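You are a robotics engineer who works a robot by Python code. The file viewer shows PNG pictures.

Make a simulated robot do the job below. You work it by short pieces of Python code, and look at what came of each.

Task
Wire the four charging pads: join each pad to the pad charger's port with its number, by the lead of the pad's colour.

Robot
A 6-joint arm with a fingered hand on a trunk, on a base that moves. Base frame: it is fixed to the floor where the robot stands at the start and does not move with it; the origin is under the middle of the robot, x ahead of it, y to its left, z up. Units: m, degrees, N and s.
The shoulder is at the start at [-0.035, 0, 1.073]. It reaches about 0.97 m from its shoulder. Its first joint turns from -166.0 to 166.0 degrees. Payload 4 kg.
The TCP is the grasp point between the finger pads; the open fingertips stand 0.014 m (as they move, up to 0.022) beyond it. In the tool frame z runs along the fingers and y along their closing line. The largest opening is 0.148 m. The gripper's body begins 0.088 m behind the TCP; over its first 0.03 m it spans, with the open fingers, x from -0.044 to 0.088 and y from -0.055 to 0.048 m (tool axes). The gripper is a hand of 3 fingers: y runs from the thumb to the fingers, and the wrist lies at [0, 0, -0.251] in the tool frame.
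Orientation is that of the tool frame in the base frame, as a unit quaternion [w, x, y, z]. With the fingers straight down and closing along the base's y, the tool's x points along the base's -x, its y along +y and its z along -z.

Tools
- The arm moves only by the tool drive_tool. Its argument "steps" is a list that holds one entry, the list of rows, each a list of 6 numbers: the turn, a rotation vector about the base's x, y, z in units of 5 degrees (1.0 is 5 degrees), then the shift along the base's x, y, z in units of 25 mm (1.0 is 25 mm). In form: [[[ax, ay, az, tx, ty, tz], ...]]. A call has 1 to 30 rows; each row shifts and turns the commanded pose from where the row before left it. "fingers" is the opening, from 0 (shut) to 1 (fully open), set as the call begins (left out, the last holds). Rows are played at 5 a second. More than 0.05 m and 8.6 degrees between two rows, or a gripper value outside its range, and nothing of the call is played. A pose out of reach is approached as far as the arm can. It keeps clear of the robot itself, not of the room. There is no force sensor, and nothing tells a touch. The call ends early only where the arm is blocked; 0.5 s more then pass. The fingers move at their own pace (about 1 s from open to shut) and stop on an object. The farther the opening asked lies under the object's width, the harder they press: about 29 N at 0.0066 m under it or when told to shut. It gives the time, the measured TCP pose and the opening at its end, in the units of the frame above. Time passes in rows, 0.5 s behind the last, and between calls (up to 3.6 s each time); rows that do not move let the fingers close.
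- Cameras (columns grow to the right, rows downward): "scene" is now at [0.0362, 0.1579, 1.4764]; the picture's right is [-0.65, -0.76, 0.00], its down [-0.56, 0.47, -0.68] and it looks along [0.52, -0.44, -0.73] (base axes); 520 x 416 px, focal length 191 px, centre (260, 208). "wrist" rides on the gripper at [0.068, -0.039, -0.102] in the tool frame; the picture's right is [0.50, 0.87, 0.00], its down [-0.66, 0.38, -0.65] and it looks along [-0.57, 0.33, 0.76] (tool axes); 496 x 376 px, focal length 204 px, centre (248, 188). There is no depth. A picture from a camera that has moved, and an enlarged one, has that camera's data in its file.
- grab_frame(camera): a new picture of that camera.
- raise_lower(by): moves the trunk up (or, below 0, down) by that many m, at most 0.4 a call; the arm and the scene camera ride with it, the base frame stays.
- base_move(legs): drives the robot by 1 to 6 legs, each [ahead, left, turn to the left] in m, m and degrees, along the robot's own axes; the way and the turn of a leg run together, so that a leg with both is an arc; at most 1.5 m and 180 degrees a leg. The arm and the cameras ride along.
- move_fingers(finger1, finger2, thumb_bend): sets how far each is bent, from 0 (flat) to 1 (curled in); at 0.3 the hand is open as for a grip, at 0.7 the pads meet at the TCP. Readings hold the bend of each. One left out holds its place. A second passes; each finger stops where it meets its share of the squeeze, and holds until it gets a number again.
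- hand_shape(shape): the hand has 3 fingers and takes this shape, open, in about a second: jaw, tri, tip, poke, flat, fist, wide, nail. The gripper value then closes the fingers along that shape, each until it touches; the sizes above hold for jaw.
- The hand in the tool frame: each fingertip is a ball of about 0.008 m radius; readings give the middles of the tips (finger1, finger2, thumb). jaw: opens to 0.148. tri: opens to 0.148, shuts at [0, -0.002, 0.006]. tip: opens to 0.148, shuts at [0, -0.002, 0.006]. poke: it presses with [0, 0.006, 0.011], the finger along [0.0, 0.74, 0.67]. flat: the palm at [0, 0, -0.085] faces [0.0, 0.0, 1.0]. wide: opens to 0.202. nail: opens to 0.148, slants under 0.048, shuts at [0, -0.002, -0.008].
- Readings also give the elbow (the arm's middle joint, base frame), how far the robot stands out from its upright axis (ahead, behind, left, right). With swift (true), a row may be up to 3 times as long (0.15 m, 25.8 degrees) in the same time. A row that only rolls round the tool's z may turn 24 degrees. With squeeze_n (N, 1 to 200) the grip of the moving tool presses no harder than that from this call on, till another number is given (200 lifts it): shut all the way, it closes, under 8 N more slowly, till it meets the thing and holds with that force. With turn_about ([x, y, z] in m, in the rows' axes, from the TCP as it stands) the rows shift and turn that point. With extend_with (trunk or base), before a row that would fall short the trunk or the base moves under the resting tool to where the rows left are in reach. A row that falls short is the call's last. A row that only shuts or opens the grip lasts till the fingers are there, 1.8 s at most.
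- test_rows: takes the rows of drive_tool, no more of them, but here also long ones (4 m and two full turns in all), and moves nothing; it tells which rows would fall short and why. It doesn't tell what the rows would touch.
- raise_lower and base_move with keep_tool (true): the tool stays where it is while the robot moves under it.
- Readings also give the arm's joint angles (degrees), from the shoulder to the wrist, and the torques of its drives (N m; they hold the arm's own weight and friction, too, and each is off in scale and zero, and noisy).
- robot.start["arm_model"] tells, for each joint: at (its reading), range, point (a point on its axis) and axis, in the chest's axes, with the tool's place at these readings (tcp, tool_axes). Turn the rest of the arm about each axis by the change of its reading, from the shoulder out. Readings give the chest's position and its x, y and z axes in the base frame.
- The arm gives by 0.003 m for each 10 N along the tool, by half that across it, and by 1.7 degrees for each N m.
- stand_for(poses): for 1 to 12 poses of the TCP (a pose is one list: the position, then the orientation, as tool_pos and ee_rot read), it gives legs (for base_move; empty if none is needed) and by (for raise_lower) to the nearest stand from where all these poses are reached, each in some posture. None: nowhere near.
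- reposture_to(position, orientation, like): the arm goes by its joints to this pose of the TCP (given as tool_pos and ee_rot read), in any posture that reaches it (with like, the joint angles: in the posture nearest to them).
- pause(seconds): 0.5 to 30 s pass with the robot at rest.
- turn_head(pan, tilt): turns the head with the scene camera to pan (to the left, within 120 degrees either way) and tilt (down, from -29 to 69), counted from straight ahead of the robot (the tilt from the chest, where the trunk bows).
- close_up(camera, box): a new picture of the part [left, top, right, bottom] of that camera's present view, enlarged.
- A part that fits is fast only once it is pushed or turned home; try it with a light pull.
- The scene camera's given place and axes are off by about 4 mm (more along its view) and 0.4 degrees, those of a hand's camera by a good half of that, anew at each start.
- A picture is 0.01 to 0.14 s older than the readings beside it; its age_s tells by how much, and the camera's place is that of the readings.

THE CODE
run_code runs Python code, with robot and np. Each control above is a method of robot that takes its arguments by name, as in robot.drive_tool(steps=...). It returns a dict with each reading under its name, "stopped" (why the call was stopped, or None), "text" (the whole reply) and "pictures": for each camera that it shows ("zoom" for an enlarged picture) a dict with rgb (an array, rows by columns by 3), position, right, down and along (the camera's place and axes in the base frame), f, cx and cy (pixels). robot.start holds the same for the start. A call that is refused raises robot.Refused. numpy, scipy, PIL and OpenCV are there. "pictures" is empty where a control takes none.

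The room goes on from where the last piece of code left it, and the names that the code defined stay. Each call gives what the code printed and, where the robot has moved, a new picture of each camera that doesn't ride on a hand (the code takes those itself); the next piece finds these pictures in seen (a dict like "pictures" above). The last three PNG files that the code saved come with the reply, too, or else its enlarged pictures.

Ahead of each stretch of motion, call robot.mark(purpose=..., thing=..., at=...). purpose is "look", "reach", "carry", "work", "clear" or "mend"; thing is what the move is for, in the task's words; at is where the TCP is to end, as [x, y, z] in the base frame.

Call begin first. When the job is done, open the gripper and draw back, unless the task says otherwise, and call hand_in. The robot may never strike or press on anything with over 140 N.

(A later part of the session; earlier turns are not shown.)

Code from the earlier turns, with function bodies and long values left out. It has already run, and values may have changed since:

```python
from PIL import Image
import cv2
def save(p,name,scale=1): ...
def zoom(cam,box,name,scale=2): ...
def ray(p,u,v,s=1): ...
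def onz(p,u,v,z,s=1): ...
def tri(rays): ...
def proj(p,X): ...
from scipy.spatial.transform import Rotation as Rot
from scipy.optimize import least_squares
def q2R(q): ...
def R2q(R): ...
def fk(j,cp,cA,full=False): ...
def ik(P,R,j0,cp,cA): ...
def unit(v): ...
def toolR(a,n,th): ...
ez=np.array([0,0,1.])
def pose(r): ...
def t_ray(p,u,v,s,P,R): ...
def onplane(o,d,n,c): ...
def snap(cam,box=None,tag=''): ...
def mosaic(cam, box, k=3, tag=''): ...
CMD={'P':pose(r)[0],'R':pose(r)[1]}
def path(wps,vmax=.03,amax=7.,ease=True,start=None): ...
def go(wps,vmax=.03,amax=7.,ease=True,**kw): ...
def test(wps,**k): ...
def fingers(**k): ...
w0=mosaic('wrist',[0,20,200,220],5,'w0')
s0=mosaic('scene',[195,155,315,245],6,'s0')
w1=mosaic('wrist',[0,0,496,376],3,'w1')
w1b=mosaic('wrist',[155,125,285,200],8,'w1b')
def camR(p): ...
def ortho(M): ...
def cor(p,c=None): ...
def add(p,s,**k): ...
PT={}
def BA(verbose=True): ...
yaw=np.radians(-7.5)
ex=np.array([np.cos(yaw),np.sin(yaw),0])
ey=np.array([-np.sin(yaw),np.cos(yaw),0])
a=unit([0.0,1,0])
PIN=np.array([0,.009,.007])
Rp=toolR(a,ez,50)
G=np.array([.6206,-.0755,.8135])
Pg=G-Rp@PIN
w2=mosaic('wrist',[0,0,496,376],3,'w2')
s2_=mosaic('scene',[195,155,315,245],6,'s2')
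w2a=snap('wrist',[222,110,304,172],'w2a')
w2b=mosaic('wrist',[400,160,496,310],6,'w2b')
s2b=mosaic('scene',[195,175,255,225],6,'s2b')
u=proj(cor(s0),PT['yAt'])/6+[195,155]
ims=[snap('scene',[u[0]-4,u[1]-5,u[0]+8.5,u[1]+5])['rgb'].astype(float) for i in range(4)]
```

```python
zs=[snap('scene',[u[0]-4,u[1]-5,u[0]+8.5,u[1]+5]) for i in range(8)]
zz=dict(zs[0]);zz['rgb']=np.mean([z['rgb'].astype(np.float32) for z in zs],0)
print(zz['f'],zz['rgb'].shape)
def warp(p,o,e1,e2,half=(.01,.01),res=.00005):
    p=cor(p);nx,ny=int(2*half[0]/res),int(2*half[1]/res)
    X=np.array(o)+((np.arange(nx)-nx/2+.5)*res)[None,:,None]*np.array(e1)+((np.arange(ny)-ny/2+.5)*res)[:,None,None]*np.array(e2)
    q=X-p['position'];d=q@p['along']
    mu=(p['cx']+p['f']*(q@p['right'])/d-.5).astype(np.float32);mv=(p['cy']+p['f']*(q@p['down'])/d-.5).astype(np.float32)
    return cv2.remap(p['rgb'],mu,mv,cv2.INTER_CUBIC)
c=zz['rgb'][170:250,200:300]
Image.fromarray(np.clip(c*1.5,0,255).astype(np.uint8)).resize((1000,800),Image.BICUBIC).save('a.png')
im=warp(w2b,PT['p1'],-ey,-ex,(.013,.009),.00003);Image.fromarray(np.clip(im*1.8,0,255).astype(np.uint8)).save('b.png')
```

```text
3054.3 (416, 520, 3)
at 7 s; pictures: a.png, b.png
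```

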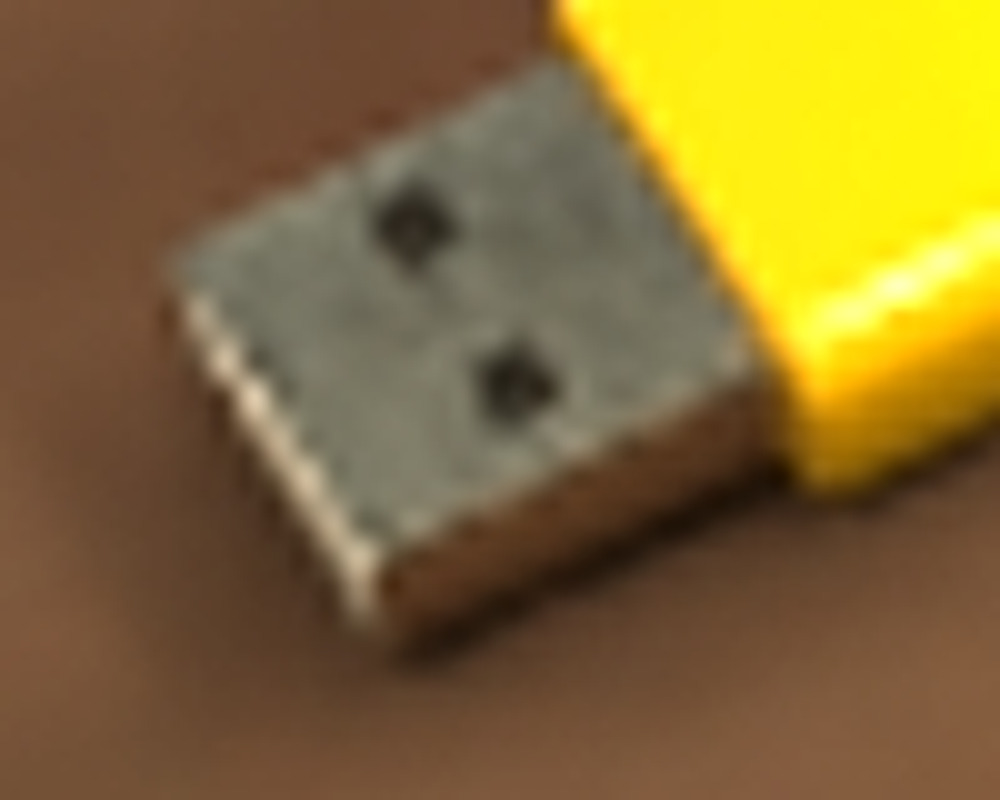

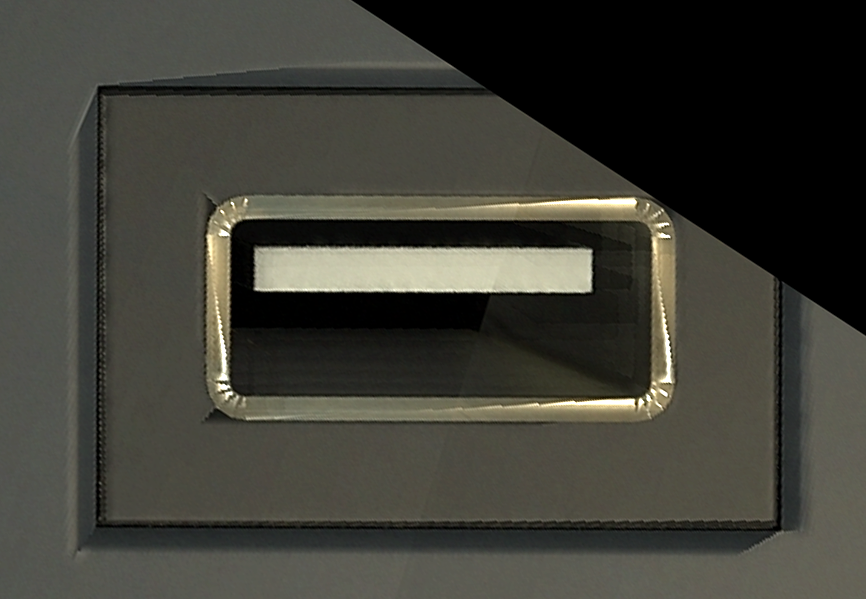

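```python
CT=np.array([.0678,-.0393,-.1022]);CR=ortho(sum(p['R'].T@ortho(camR(p)) for p in (w0,w1,w2)))
def toolof(p):
    R=ortho(camR(p))@CR.T;return p['position']-R@CT,R
def stadium(w,t,rc,n=6):
    pts=[]
    for sx,sy,a0 in((1,1,0),(-1,1,90),(-1,-1,180),(1,-1,270)):
        for a in np.radians(np.linspace(a0,a0+90,n)): pts.append((sx*(w/2-rc)+rc*np.cos(a),sy*(t/2-rc)+rc*np.sin(a)))
    return np.array(pts)
# plug frame: origin at the tip's middle, columns (width b, face normal n, axis a)
DIM={'C':dict(m=(.00825,.0024,.00119,.0070),b=(.0108,.0058,.0027,.0170)),'A':dict(m=(.012,.0045,.0004,.012),b=(.0155,.0078,.0015,.021))}
def plugparts(kind,D=None):
    D=D or DIM[kind];out=[]
    for k,z0 in(('m',0),('b',-D['m'][3])):
        w,t,rc,L=D[k];s=stadium(w,t,rc);out.append((np.c_[s,np.full(len(s),z0)],np.c_[s,np.full(len(s),z0-L)]))
    return out
def projN(p,X):
    q=np.asarray(X)-p['position'];d=q@p['along'];return np.stack([p['cx']+p['f']*(q@p['right'])/d,p['cy']+p['f']*(q@p['down'])/d],-1)
def overlay(p,name,s=2,plugs=(),tips=False,pts=(),polys=(),gain=1.):
    im=cv2.resize(np.clip(p['rgb']*gain,0,255).astype(np.uint8),None,fx=s,fy=s,interpolation=cv2.INTER_CUBIC);c=cor(p)
    def pl(uv,col): cv2.polylines(im,[np.round((uv*s-.5)*16).astype(np.int32)],True,col,1,cv2.LINE_AA,4)
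    for kind,T,F in plugs:
        for f_,b_ in plugparts(kind):
            uf,ub=projN(c,T+f_@F.T),projN(c,T+b_@F.T);pl(uf,(255,0,255));pl(cv2.convexHull(np.r_[uf,ub].astype(np.float32))[:,0],(255,0,255))
    if tips is not False:
        P,R=toolof(p) if p['cam']=='wrist' else tips
        for t in p['tips']:
            X=P+R@t;u=projN(c,X);rad=.009*c['f']/np.linalg.norm(X-c['position']);an=np.linspace(0,6.283,40);pl(u+rad*np.c_[np.cos(an),np.sin(an)],(255,255,0))
    for X in pts:
        u=projN(c,X)*s;cv2.drawMarker(im,(int(u[0]),int(u[1])),(0,255,255),cv2.MARKER_CROSS,9,1)
    for X in polys: pl(projN(c,X),(0,255,255))
    Image.fromarray(im).save(name)
def frame(a,n):
    a=unit(a);n=unit(np.array(n)-a*(a@np.array(n)));return np.c_[np.cross(n,a),n,a]
ZT=.8023
T=np.array([.6206,-.0568,ZT+.003]);F=frame([0,1,0],ez)
w2c=snap('wrist',[222,110,340,200],'w2c')
overlay(w2c,'a.png',2,[('C',T,F)],True)
overlay(s2b,'b.png',3,[('C',T,F)],toolof(w2))
print(toolof(w2)[0],CMD['P'])
```

```text
[ 0.6187 -0.112   0.8626] [ 0.6206 -0.1134  0.862 ]
at 7 s; pictures: a.png, b.png
```

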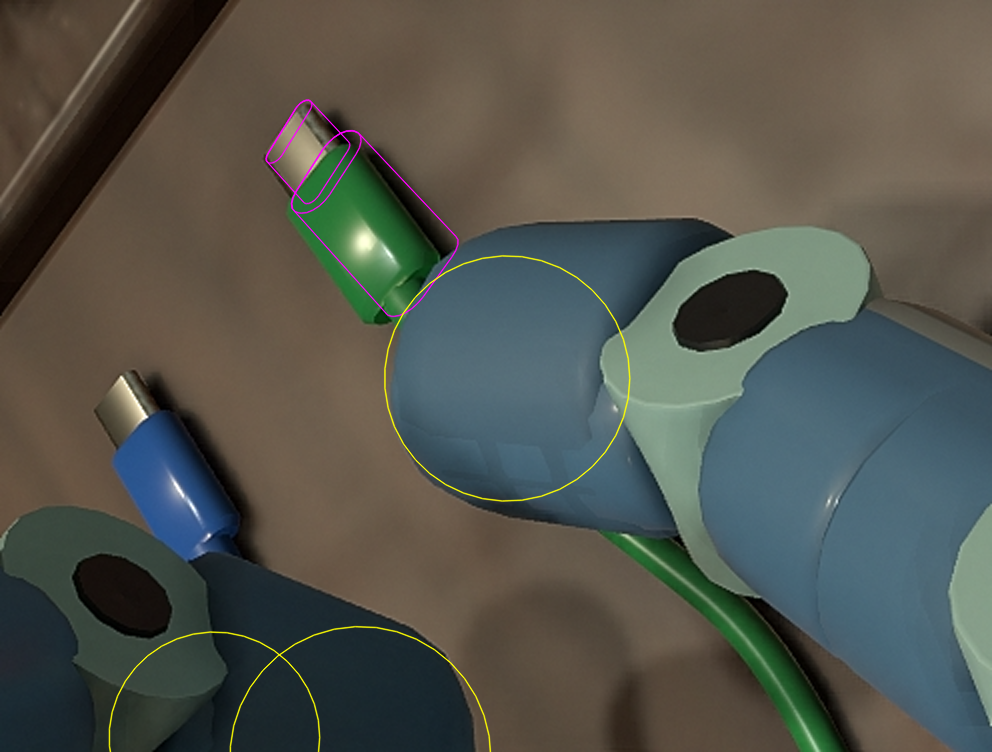

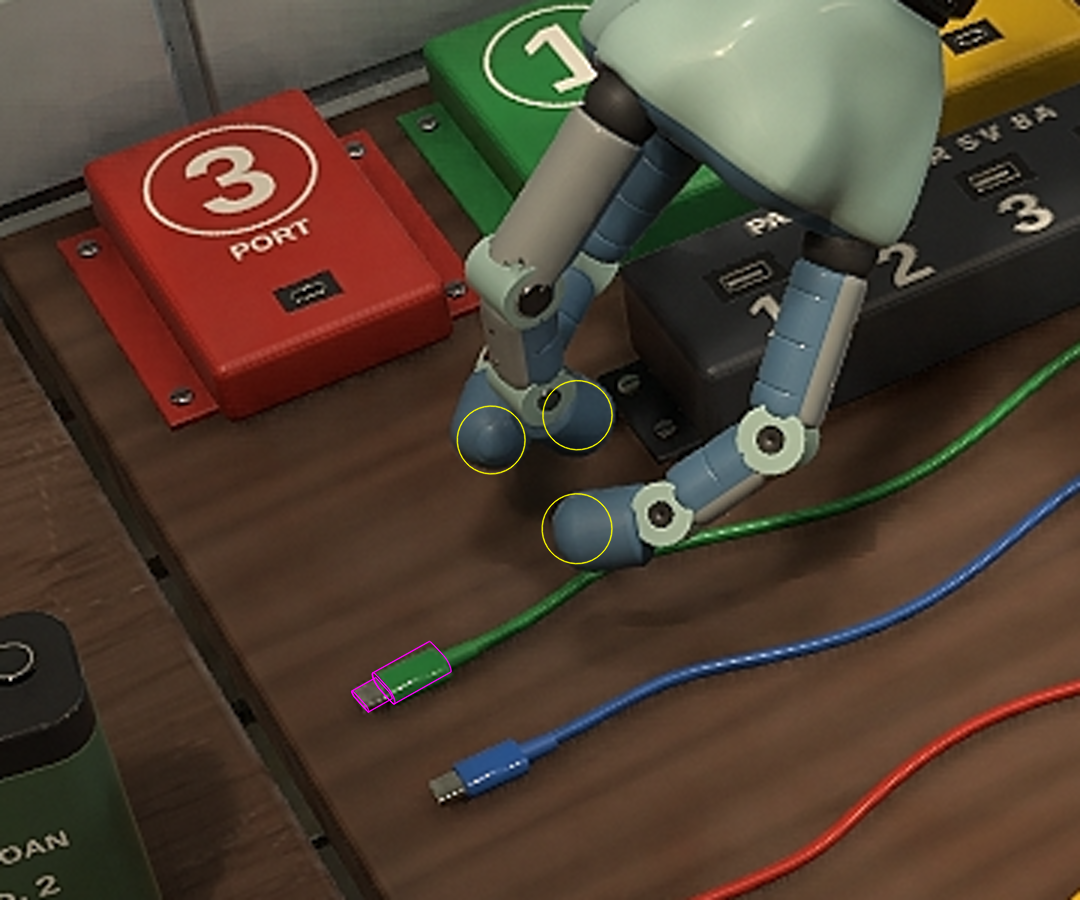

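```python
from scipy.ndimage import map_coordinates, gaussian_filter
def sdist(poly,pts):
    # signed distance of points to a convex polygon (outside +)
    a=poly;b=np.roll(poly,-1,0);e=b-a;L=np.linalg.norm(e,axis=1);ok=L>1e-6;a,e,L=a[ok],e[ok],L[ok]
    n=np.c_[e[:,1],-e[:,0]]/L[:,None]
    if ((poly.mean(0)-a)*n).sum(1).mean()>0: n=-n
    return ((pts[:,None,:]-a[None])*n[None]).sum(2).max(1)
def hulls(c,kind,T,F,D=None):
    out=[]
    for f_,b_ in plugparts(kind,D):
        uv=projN(c,T+np.r_[f_,b_]@F.T);h=cv2.convexHull(uv.astype(np.float32),returnPoints=False)[:,0];out.append(uv[h])
    return out
def edgepts(p,kind,T,F,D=None,rng=8,occ=None,step=3):
    c=cor(p);H=hulls(c,kind,T,F,D);D_=D or DIM[kind]
    if 'g' not in p: p['g']=gaussian_filter(np.sqrt(p['rgb'].astype(float)*255),(.8,.8,0))
    img=p['g'];res=[]
    L=D_['m'][3]+D_['b'][3];an=np.linspace(0,6.28,12)
    sr=projN(c,T+np.r_[np.c_[.003*np.cos(an),.003*np.sin(an),np.full(12,-L)],np.c_[.003*np.cos(an),.003*np.sin(an),np.full(12,-L-.012)]]@F.T);sr=sr[cv2.convexHull(sr.astype(np.float32),returnPoints=False)[:,0]]
    for k,h in enumerate(H):
        pts=[];ns=[]
        for a,b in zip(h,np.roll(h,-1,0)):
            l=np.linalg.norm(b-a)
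            if l<1.5: continue
            n=np.array([b[1]-a[1],a[0]-b[0]])/l;n*=np.sign((a-h.mean(0))@n);m=max(1,int(l/step))
            for s in (np.arange(m)+.5)/m: pts.append(a+(b-a)*s);ns.append(n)
        pts=np.array(pts);ns=np.array(ns);ok=sdist(sr,pts)>2
        if k==0: ok&=sdist(H[1],pts)>3
        ok&=(pts[:,0]>rng)&(pts[:,1]>rng)&(pts[:,0]<img.shape[1]-rng)&(pts[:,1]<img.shape[0]-rng)
        if occ is not None: ok&=~occ(p,pts)
        pts,ns=pts[ok],ns[ok];s=np.arange(-rng,rng+.01,.25)
        if len(pts)==0: res.append(np.zeros((0,2)));continue
        S=pts[:,None,:]+s[None,:,None]*ns[:,None,:]
        v=np.stack([map_coordinates(img[...,ch],[S[...,1]-.5,S[...,0]-.5],order=1,mode='nearest') for ch in range(3)],-1)
        if k==1:
            v=v/(np.linalg.norm(v,axis=-1,keepdims=True)+25)*400
        g=np.linalg.norm(v[:,4:]-v[:,:-4],axis=-1);s2=s[2:-2];gw=g*np.exp(-(s2/rng)**2*.7);i=gw.argmax(1);good=g[np.arange(len(i)),i]>3
        res.append((pts+s2[i][:,None]*ns)[good])
    return res
def fitplug(ps,kind,T,F,mode='table',dims=False,occ=None,rngs=(12,8,5,3,3),prior=None,D=None):
    T=np.array(T,float);D={k:list(v) for k,v in (D or DIM[kind]).items()};T0,F0=T.copy(),F.copy()
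    for rng in rngs:
        E=[edgepts(p,kind,T,F,D,rng*max(.35,min(1,p['f']/np.linalg.norm(T-p['position'])/8000)),occ) for p in ps];cs=[cor(p) for p in ps]
        def un(x):
            if mode=='table': T2=T+[x[0],x[1],0];F2=Rot.from_rotvec([0,0,x[2]*50]).as_matrix()@F
            else: T2=T+x[:3];F2=Rot.from_rotvec(x[3:6]*50).as_matrix()@F
            D2={k:list(v) for k,v in D.items()}
            if dims:
                d=x[6:];D2['m'][3]+=d[0];D2['b'][0]+=d[1];D2['b'][1]+=d[2];D2['b'][3]+=d[3];D2['b'][2]=min(D2['b'][2]+d[4],D2['b'][1]/2);D2['m'][0]+=d[5]
            return T2,F2,D2
        def f(x):
            T2,F2,D2=un(x);o=[x/.01]
            for c,e in zip(cs,E):
                for h,pts in zip(hulls(c,kind,T2,F2,D2),e):
                    if len(pts): o.append(sdist(h,pts))
            if prior is not None: o.append(prior(T2,F2))
            return np.concatenate(o)
        s=least_squares(f,np.zeros(12 if dims else 6),x_scale=1e-4,diff_step=None,loss='cauchy',f_scale=max(.6,rng/5),jac=lambda x:np.array([(f(x+e*2e-6)-f(x-e*2e-6))/4e-6 for e in np.eye(len(x))]).T,max_nfev=25)
        T,F,D=un(s.x)
    print('fit',T,'a',F[:,2],'n',F[:,1],'med res',np.median(np.abs(f(s.x)[12:])).round(2),'n',len(s.fun),D if dims else '')
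    return T,F,D
T,F,D=fitplug([w2a],'C',[.6206,-.0572,ZT+.003],frame([.09,1,0],ez),dims=True)
DIM['C']=D
overlay(w2a,'a.png',2,[('C',T,F)])
Tr,Fr,_=fitplug([w1b],'C',[.5137,-.0486,ZT+.003],frame([.0,1,0],ez))
Ty,Fy,DA=fitplug([w1b],'A',[.467,-.0444,ZT+.004],frame([.0,1,0],ez),dims=True);DIM['A']=DA
overlay(w1b,'b.png',1,[('C',Tr,Fr),('A',Ty,Fy)])
```

```text
fit [ 0.6207 -0.0568  0.8053] a [0.1148 0.9934 0.    ] n [0. 0. 1.] med res 0.17 n 146 {'m': [np.float64(0.007710952724811443), 0.0024, 0.00119, np.float64(0.007414276153231788)], 'b': [np.float64(0.010890370644389124), np.float64(0.00586393701872445), np.float64(0.002606530459194454), np.float64(0.015425121403746607)]}
fit [ 0.5136 -0.0485  0.8053] a [0.087  0.9962 0.    ] n [0. 0. 1.] med res 0.25 n 117 
fit [ 0.4666 -0.0447  0.8063] a [0.0774 0.997  0.    ] n [0. 0. 1.] med res 0.47 n 181 {'m': [np.float64(0.011387947665702518), 0.0045, 0.0004, np.float64(0.01209269109999211)], 'b': [np.float64(0.014781425454827132), np.float64(0.001161027251148365), np.float64(0.0005805136255741825), np.float64(0.021077232278955034)]}
at 7 s; pictures: a.png, b.png
```

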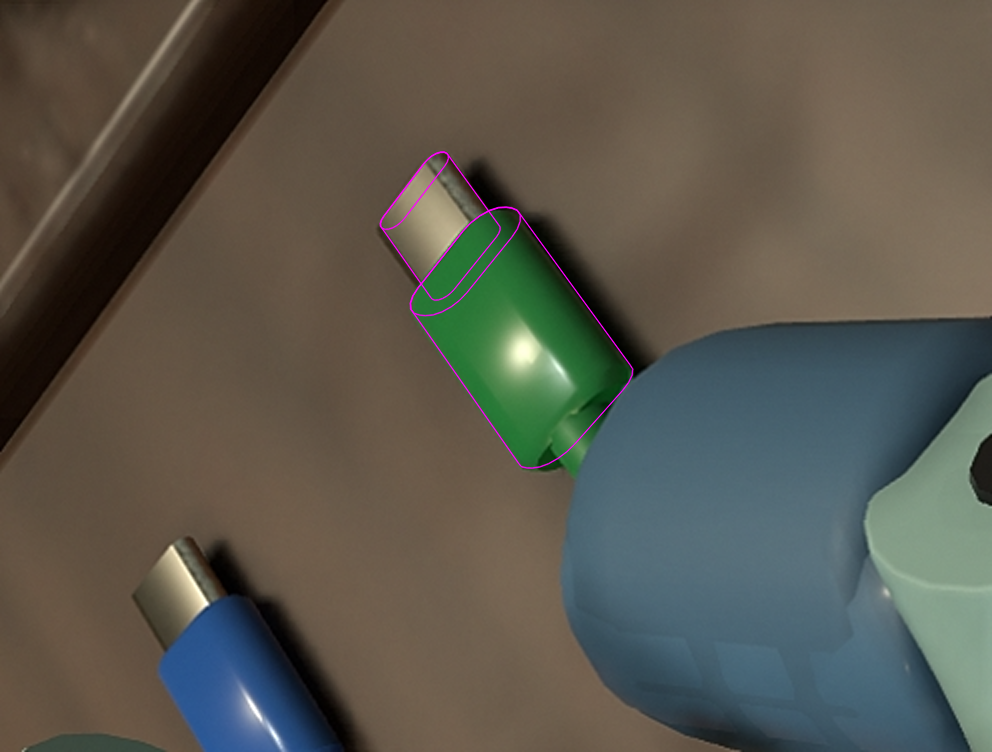

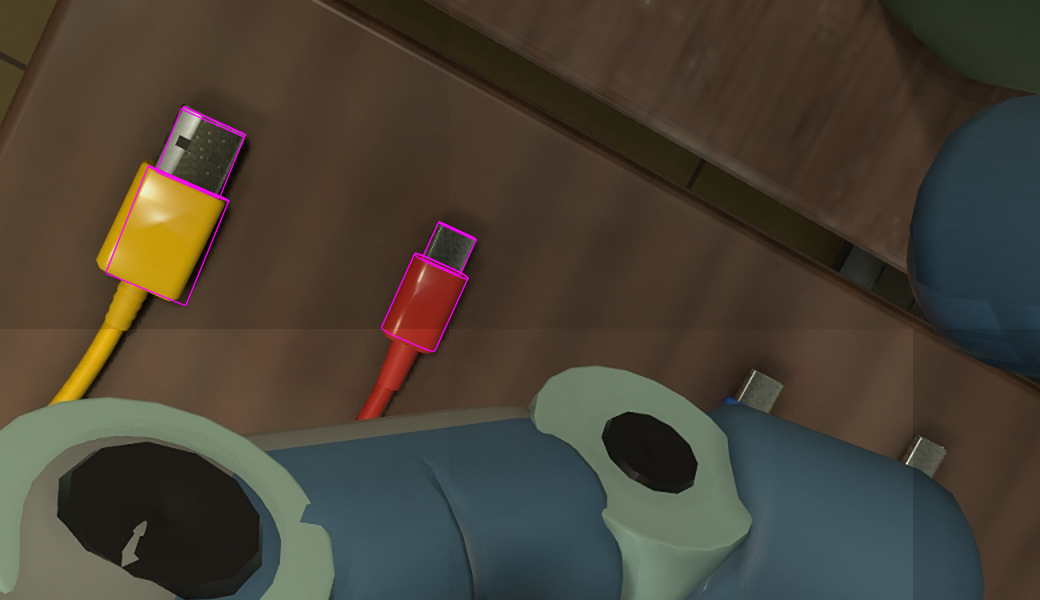

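```python
DIM={'C':dict(m=(.00815,.0024,.00119,.0073),b=(.011,.006,.0026,.0158)),'A':dict(m=(.012,.0045,.0004,.012),b=(.0155,.0078,.0015,.021))}
r=fingers(finger1=.643,finger2=.643)
def sync(p):
    # offset between the commanded pose and the pose that the hand camera gives
    P,R=toolof(p);return CMD['P']-P,CMD['R']@R.T
def goto(wps,off,**k): return go([(P+off[0],off[1]@R) for P,R in wps],**k)
off=sync(w2);print(off[0],np.degrees(Rot.from_matrix(off[1]).as_rotvec()))
Tg,Fg=T.copy(),F.copy()
Rp=toolR(Fg[:,2],ez,50)
G=Tg-Fg[:,2]*(.0073+.0105);G[2]=ZT+.0095
PIN=np.array([0,.008,.006]);Pg=G-Rp@PIN
print(Pg)
r=goto([(Pg-Fg[:,2]*.004+[0,0,.015],Rp),(Pg+[0,0,.003],Rp)],off,vmax=.012)
w3=snap('wrist',[205,120,323,210],'w3');overlay(w3,'a.png',2,[('C',Tg,Fg)],True)
s3=mosaic('scene',[205,195,245,227],6,'s3');overlay(s3,'b.png',4,[('C',Tg,Fg)],toolof(w3))
P,R=toolof(w3);print(P,[P+R@t for t in w3['tips']])
```

```text
None t 8.4 pos [0.6205, -0.1121, 0.8624] bend [0.64, 0.64, 0.85] tips [[0.0157, 0.0109, 0.0065], [-0.0157, 0.0103, 0.0058], [0.0005, 0.0124, -0.0123]]
[ 0.0019 -0.0014 -0.0006] [-0.041  -0.1686  0.0867]
[ 0.6187 -0.0739  0.8218]
rows 5 t 9.9 pos [ 0.6189 -0.074   0.8246] err mm [-1.7  1.3  0.4] deg [0.04 0.2  0.19] j [22.5, 66.1, 0.0, 46.2, 51.6, 82.6, 55.1] tq [2.11, -25.76, 0.11, -6.47, 0.6, 0.31, -0.01] bend [0.64, 0.64, 0.86] tips [[0.0157, 0.0109, 0.0065], [-0.0157, 0.0103, 0.0058], [0.0004, 0.0121, -0.0123]]
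[ 0.6194 -0.0735  0.8244] [array([ 0.6348, -0.0772,  0.8118]), array([ 0.6036, -0.0739,  0.8128]), array([ 0.6179, -0.0906,  0.823 ])]
at 10 s; pictures: scene, a.png, b.png
```

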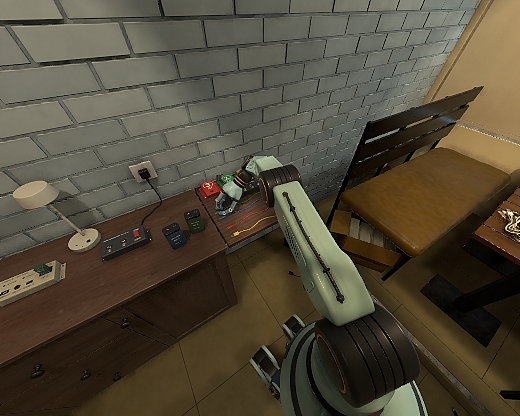

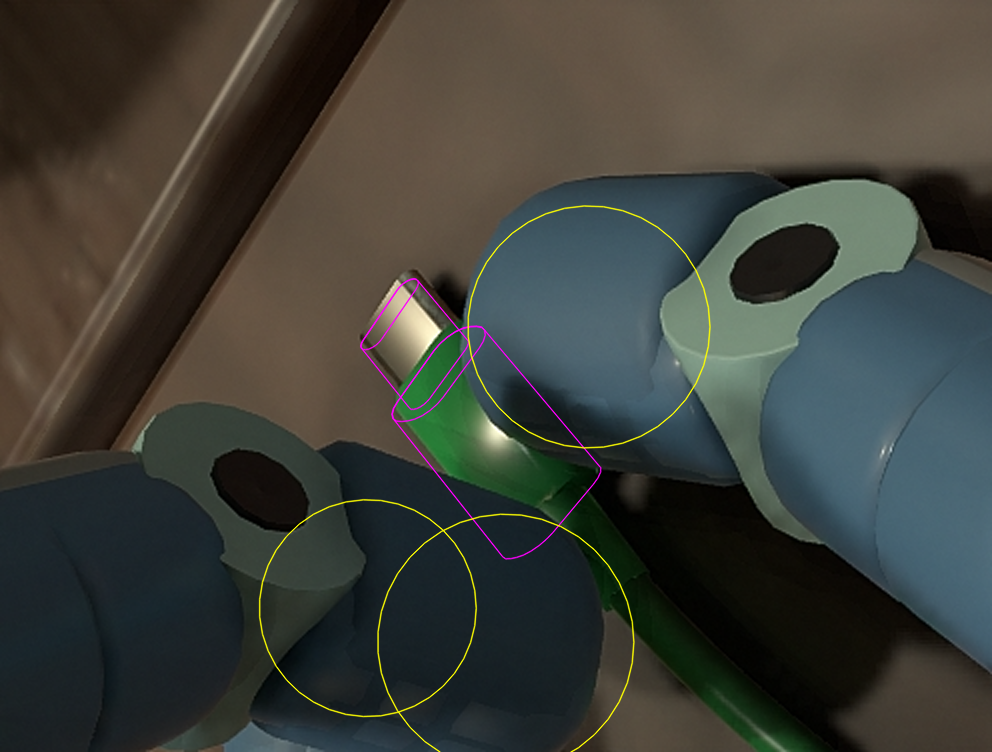

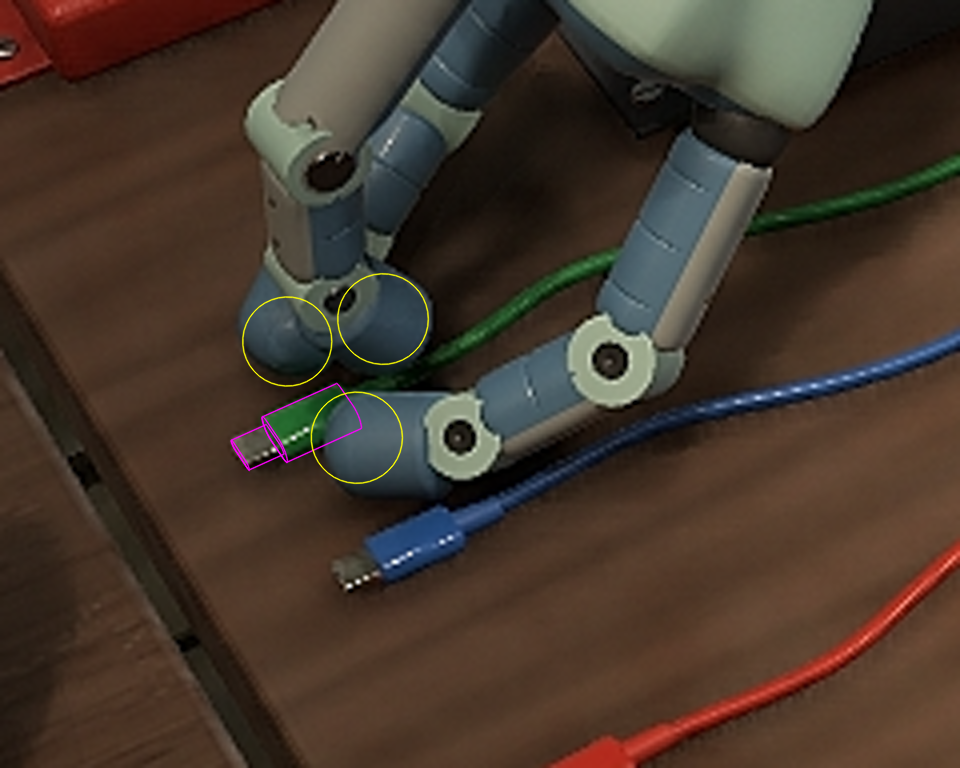

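```python
r=go([(CMD['P']+[0,0,-.0025],CMD['R'])])
w4=snap('wrist',[205,120,323,210],'w4');print(toolof(w4)[0])
r=fingers(finger1=.75,finger2=.75);print(r['text'])
w5=snap('wrist',[205,120,323,210],'w5');overlay(w5,'a.png',2,[('C',Tg,Fg)],True);print(toolof(w5)[0])
s5=mosaic('scene',[205,195,245,227],6,'s5');overlay(s5,'b.png',4,[('C',Tg,Fg)],toolof(w5))
```

```text
rows 1 t 10.6 pos [ 0.6205 -0.074   0.8227] err mm [-0.1  1.3  1. ] deg [0.04 0.2  0.19] j [22.5, 66.3, 0.0, 46.0, 51.6, 82.5, 55.0] tq [2.21, -25.32, 0.2, -6.62, 0.68, 0.36, 0.0] bend [0.64, 0.64, 0.83] tips [[0.0157, 0.0109, 0.0065], [-0.0157, 0.0103, 0.0058], [-0.0004, 0.0121, -0.0139]]
[ 0.6192 -0.0745  0.8219]
None t 11.8 pos [0.6205, -0.074, 0.8229] bend [0.72, 0.72, 0.84] tips [[0.0069, 0.0009, 0.0028], [-0.0054, 0.0009, 0.0029], [-0.0004, 0.0121, -0.0139]]
t: 11.8
tool_pos: [0.6205, -0.074, 0.8229]
ee_rot: [-0.422, 0.905, -0.05, 0.023]
width: 0.0064
shape: fingers
bend: [0.72, 0.72, 0.84]
fingertips: [[0.0069, 0.0009, 0.0028], [-0.0054, 0.0009, 0.0029], [-0.0004, 0.0121, -0.0139]]
joint angles: [22.5, 66.3, 0.0, 46.0, 51.6, 82.5, 55.0]
joint torques: [2.36, -24.96, 0.26, -6.63, 0.69, 0.36, -0.03]
elbow: [0.312, -0.1378, 1.132]
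trunk travel left (down, up): [-0.225, 0.092]
robot x, y, heading: [0.0044, 0.001, -0.0]
stands out: [0.706, 0.302, 0.359, 0.33]
chest position: [-0.0644, 0.0013, 1.0783]
chest axes: [[0.9857, 0.0, -0.1686], [0.0, 1.0, 0.0], [0.1686, 0.0, 0.9857]]
head pan, tilt: [-40.4, 47.0]
[ 0.6192 -0.0746  0.8221]
at 12 s; pictures: scene, a.png, b.png
```

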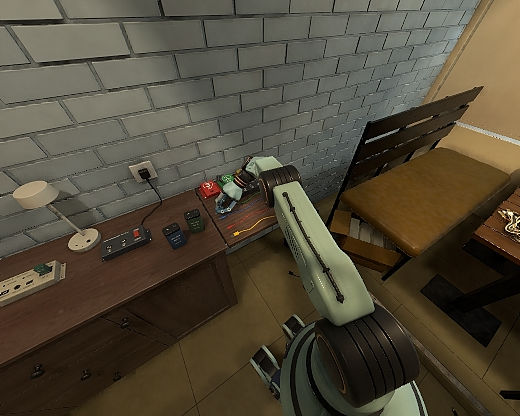

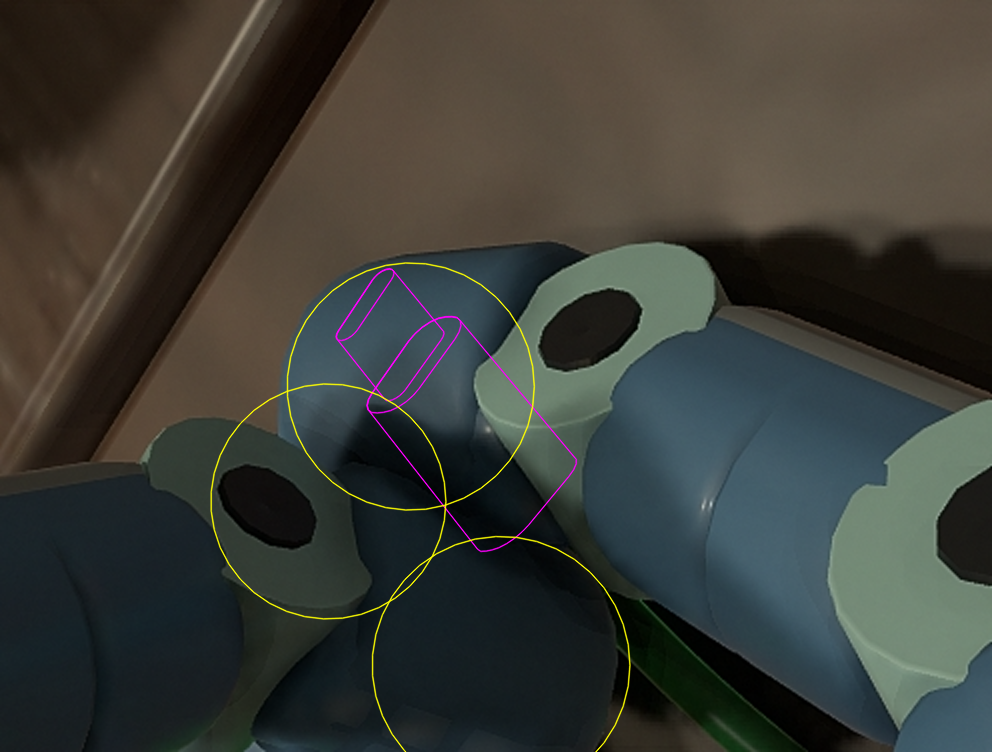

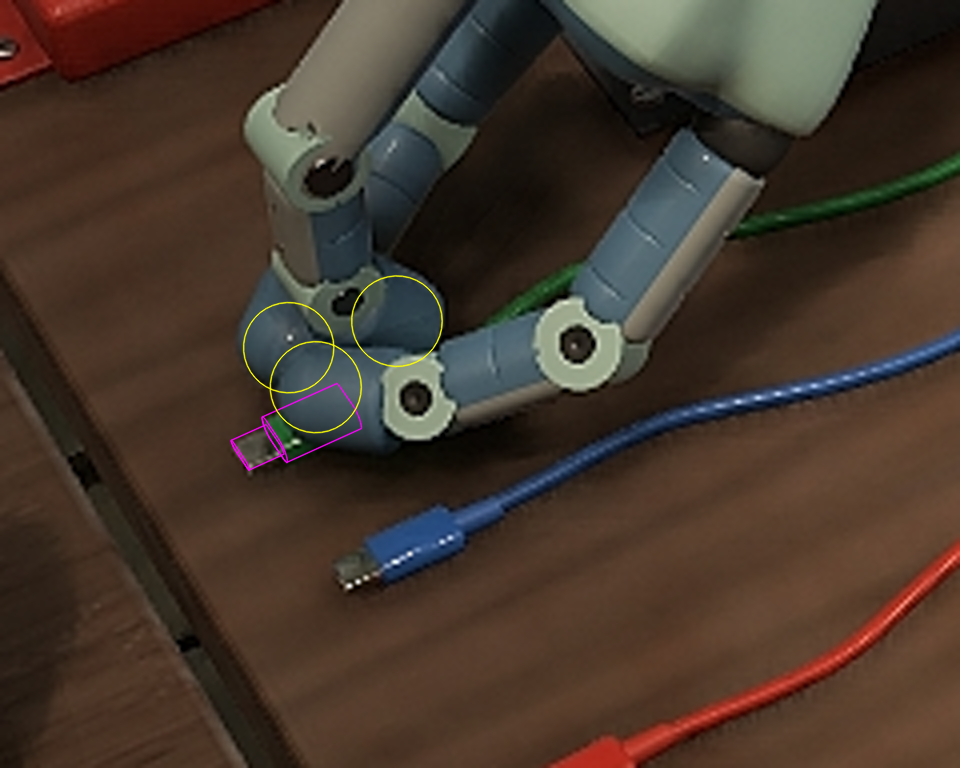

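```python
robot.mark(purpose='mend',thing='green lead, small plug',at=[0.619,-0.074,0.818])
r=fingers(finger1=.643,finger2=.643)
tq0=r['joint torques'][1];print(r['joint torques'])
for i in range(4):
    r=go([(CMD['P']+[0,0,-.0013],CMD['R'])])
    w6=snap('wrist',[205,120,323,210],'w6');print(toolof(w6)[0])
    if r['joint torques'][1]-tq0>2.0: break
overlay(w6,'a.png',2,[('C',Tg,Fg)],True)
s6=mosaic('scene',[205,195,245,227],6,'s6');overlay(s6,'b.png',4,[('C',Tg,Fg)],toolof(w6))
```

```text
None t 13.1 pos [0.6205, -0.074, 0.8229] bend [0.64, 0.64, 0.85] tips [[0.0169, 0.0102, 0.0059], [-0.0173, 0.01, 0.0056], [0.0001, 0.0123, -0.0119]]
[2.21, -25.05, 0.13, -6.51, 0.7, 0.36, 0.0]
rows 1 t 13.6 pos [ 0.6204 -0.0745  0.8227] err mm [-0.2  0.8  2.3] deg [0.04 0.2  0.19] j [22.5, 66.5, 0.0, 46.0, 51.6, 82.5, 55.0] tq [2.26, -25.14, 0.02, -7.03, 0.73, 0.36, -0.05] bend [0.64, 0.64, 0.83] tips [[0.0169, 0.0102, 0.0059], [-0.0173, 0.01, 0.0056], [0.0001, 0.0123, -0.0135]]
[ 0.6193 -0.0733  0.8211]
rows 1 t 14.3 pos [ 0.6188 -0.0744  0.8195] err mm [-1.8  0.9  0.4] deg [0.04 0.2  0.19] j [22.5, 66.6, 0.0, 45.9, 51.6, 82.5, 55.0] tq [2.38, -25.51, 0.18, -6.51, 0.68, 0.36, -0.01] bend [0.64, 0.64, 0.81] tips [[0.0169, 0.0102, 0.0059], [-0.0173, 0.01, 0.0056], [0.0006, 0.012, -0.0125]]
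[ 0.6199 -0.0736  0.8201]
rows 1 t 15.0 pos [ 0.6209 -0.0739  0.8198] err mm [0.3 1.4 2. ] deg [0.04 0.2  0.19] j [22.5, 66.7, 0.0, 45.8, 51.6, 82.4, 55.0] tq [2.2, -24.7, 0.26, -6.23, 0.49, 0.26, -0.06] bend [0.64, 0.64, 0.84] tips [[0.017, 0.0092, 0.0066], [-0.0171, 0.0093, 0.0066], [0.0005, 0.0122, -0.0145]]
[ 0.62   -0.0733  0.8202]
rows 1 t 15.7 pos [ 0.6201 -0.0734  0.8192] err mm [-0.5  1.9  2.7] deg [0.04 0.15 0.3 ] j [22.5, 66.9, 0.0, 45.6, 51.6, 82.5, 54.9] tq [2.76, -23.13, 0.43, -5.71, 0.13, -0.13, -0.04] bend [0.65, 0.65, 0.82] tips [[0.0161, 0.009, 0.005], [-0.0158, 0.0092, 0.0048], [-0.0004, 0.0115, -0.0131]]
[ 0.6189 -0.0741  0.8185]
at 16 s; pictures: scene, a.png, b.png
```

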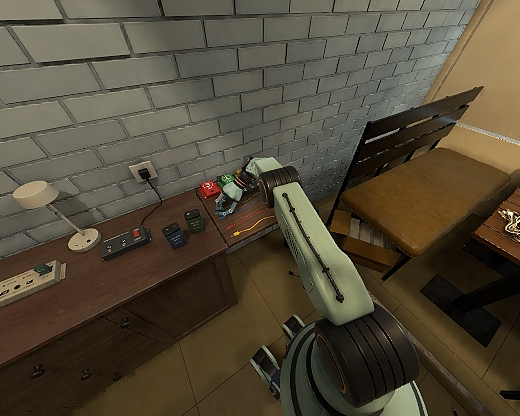

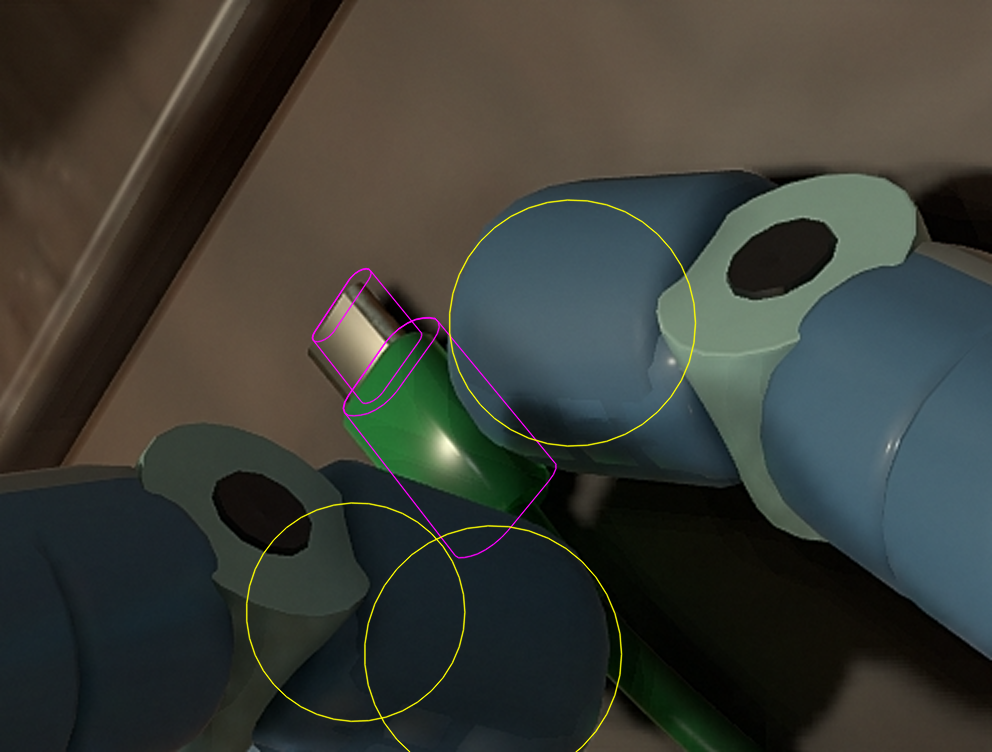

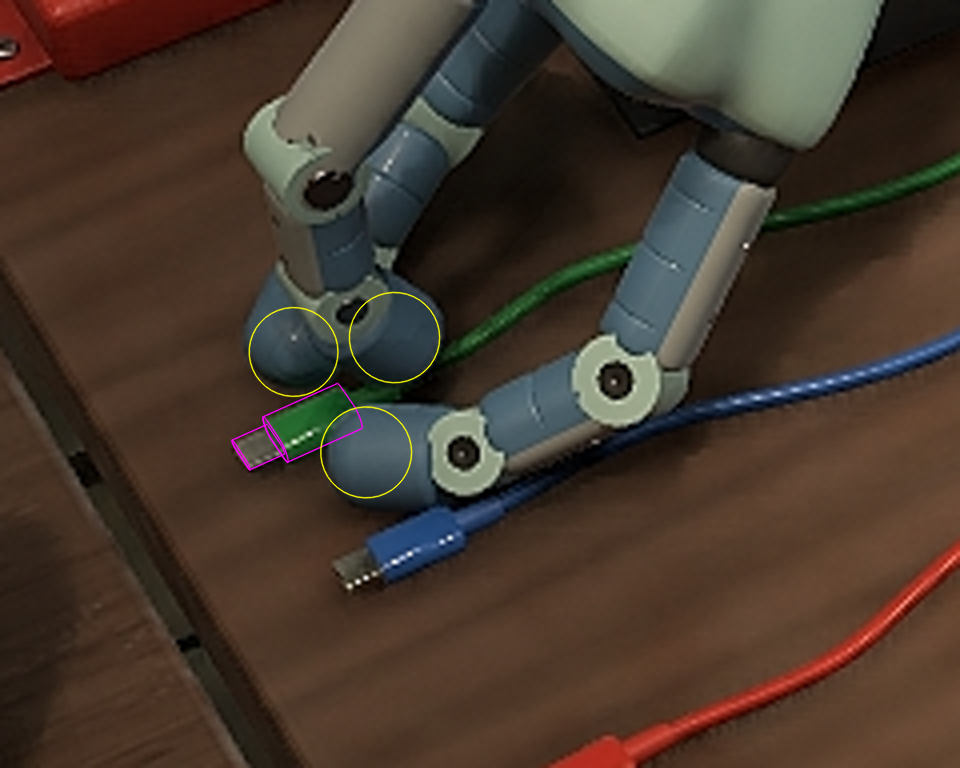

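```python
robot.mark(purpose='reach',thing='green lead, small plug',at=[0.619,-0.074,0.818])
r=fingers(finger1=.72,finger2=.72);print(r['joint torques'])
w7=snap('wrist',[205,120,323,210],'w7');overlay(w7,'a.png',2,[],True);print(toolof(w7)[0])
s7=mosaic('scene',[205,195,245,227],6,'s7');overlay(s7,'b.png',4,[('C',Tg,Fg)],toolof(w7))
```

```text
None t 16.8 pos [0.6204, -0.0734, 0.8181] bend [0.68, 0.68, 0.83] tips [[0.0101, 0.0026, 0.0073], [-0.0093, 0.0041, 0.0075], [0.0006, 0.0117, -0.0147]]
[1.65, -24.23, 0.01, -6.2, 0.46, 0.19, -0.06]
[ 0.6194 -0.0752  0.8192]
at 17 s; pictures: scene, a.png, b.png
```

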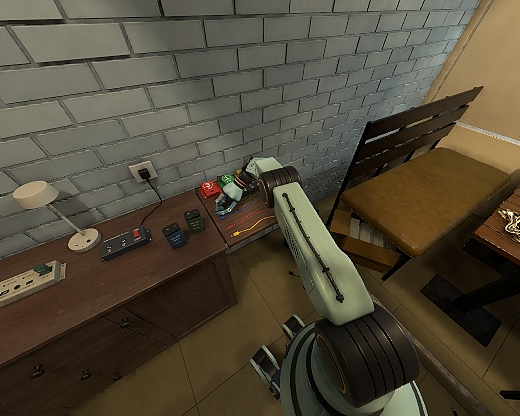

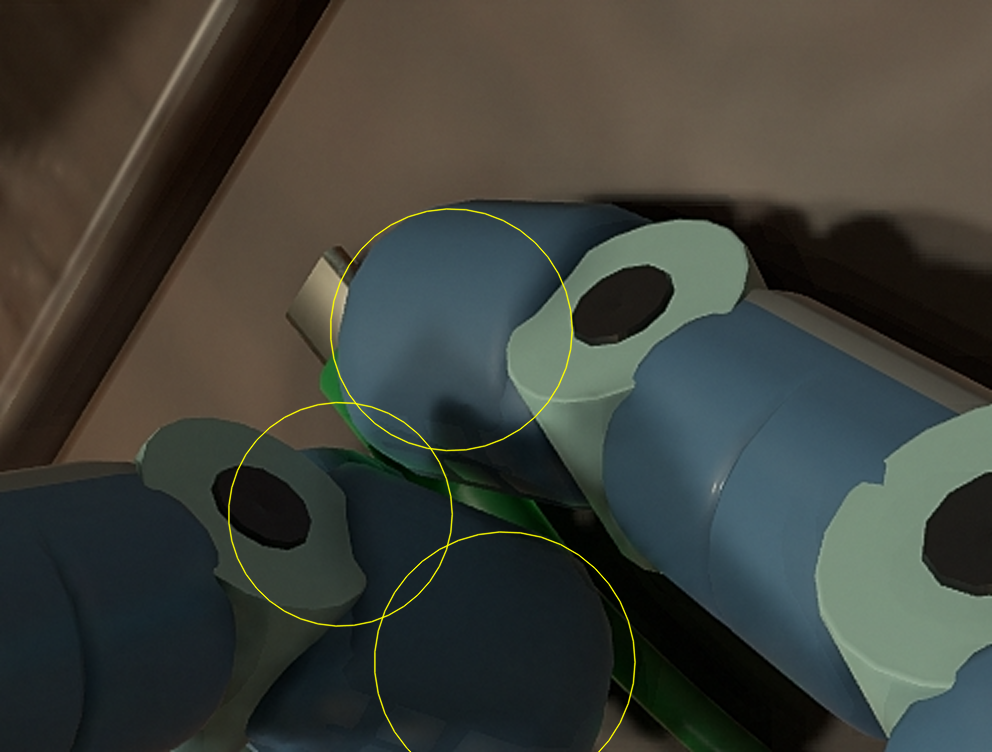

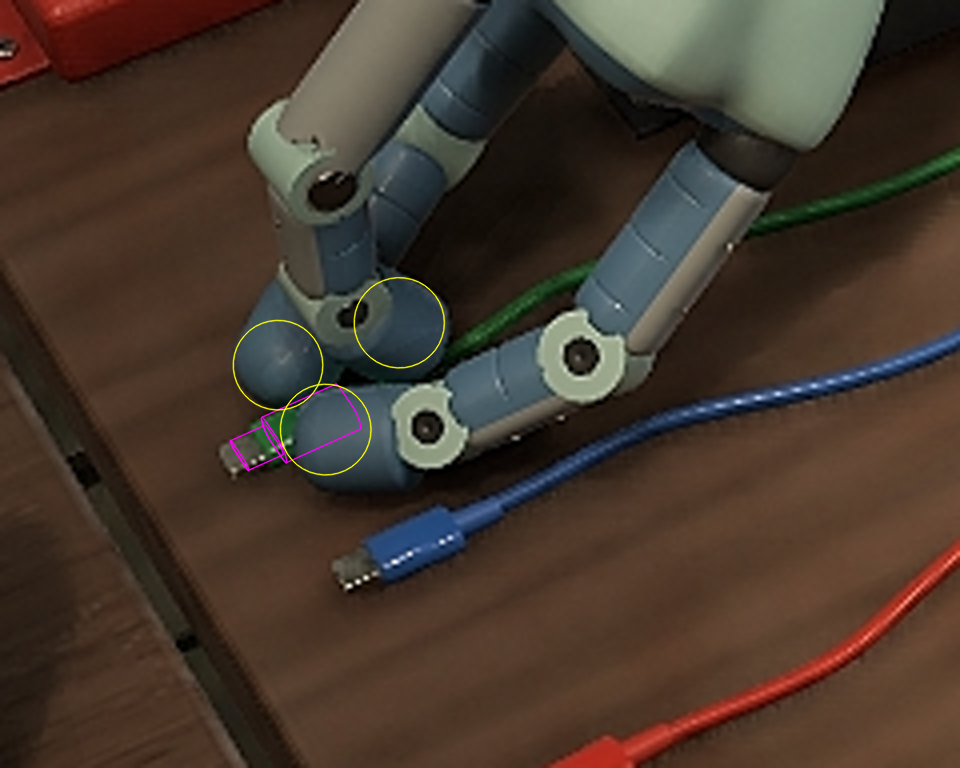

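```python
robot.mark(purpose='carry',thing='green lead, small plug',at=[0.73,-0.225,0.85])
r=go([(CMD['P']+[0,0,.02],CMD['R'])],vmax=.006)
w8=snap('wrist',[205,120,323,210],'w8');overlay(w8,'a.png',2,[],True);print(toolof(w8)[0])
s8=mosaic('scene',[205,190,245,222],6,'s8');overlay(s8,'b.png',4,[('C',Tg,Fg)],toolof(w8))
```

```text
rows 4 t 18.1 pos [ 0.6181 -0.0733  0.838 ] err mm [-2.5  2.   1.5] deg [0.04 0.2  0.19] j [22.6, 64.5, 0.0, 47.2, 51.5, 82.9, 55.5] tq [2.61, -24.87, 0.05, -6.71, 0.64, 0.49, 0.04] bend [0.69, 0.68, 0.85] tips [[0.0085, 0.0024, 0.0093], [-0.0076, 0.0037, 0.0096], [0.0006, 0.0117, -0.0147]]
[ 0.6188 -0.0731  0.8373]
at 18 s; pictures: scene, a.png, b.png
```

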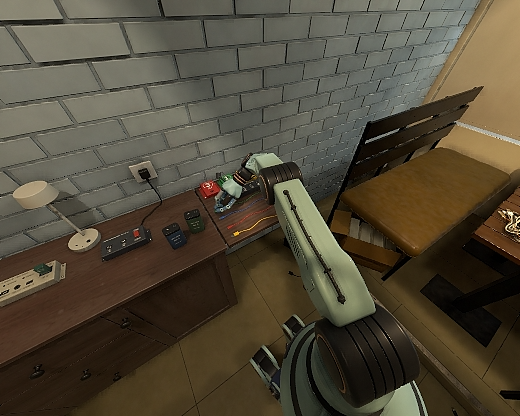

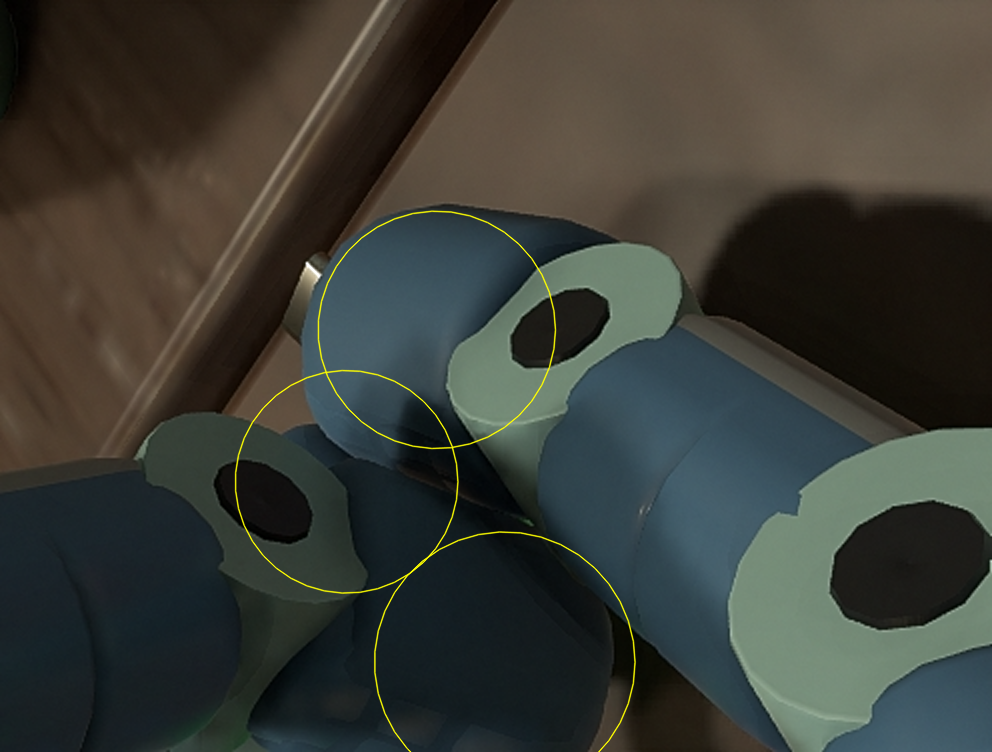

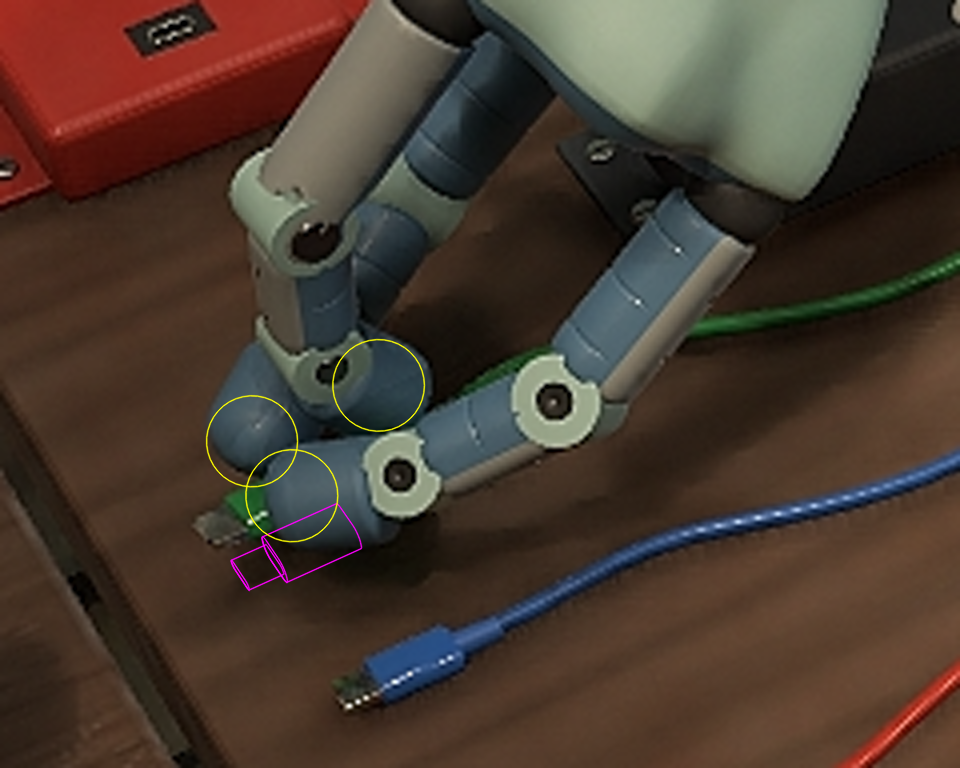

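```python
w9=snap('wrist',[225,135,275,173],'w9');save(w9,'a.png',2)
s9=snap('scene',[210,202,235,222],'s9');save(s9,'b.png',2)
P,R=toolof(w9)
X,e=tri([ray(cor(w8),297,292,2),ray(cor(s8),204,534,4)]);print(X,e,R.T@(X-P))
print([P+R@t for t in w8['tips']])
```

```text
[ 0.6183 -0.0509  0.8237] [0.00015137250071496953, 0.0001513725007150125] [-0.003  -0.0038  0.0257]
[array([ 0.6279, -0.0685,  0.8295]), array([ 0.6118, -0.0673,  0.8283]), array([ 0.6173, -0.0919,  0.8378])]
at 18 s; pictures: a.png, b.png
```

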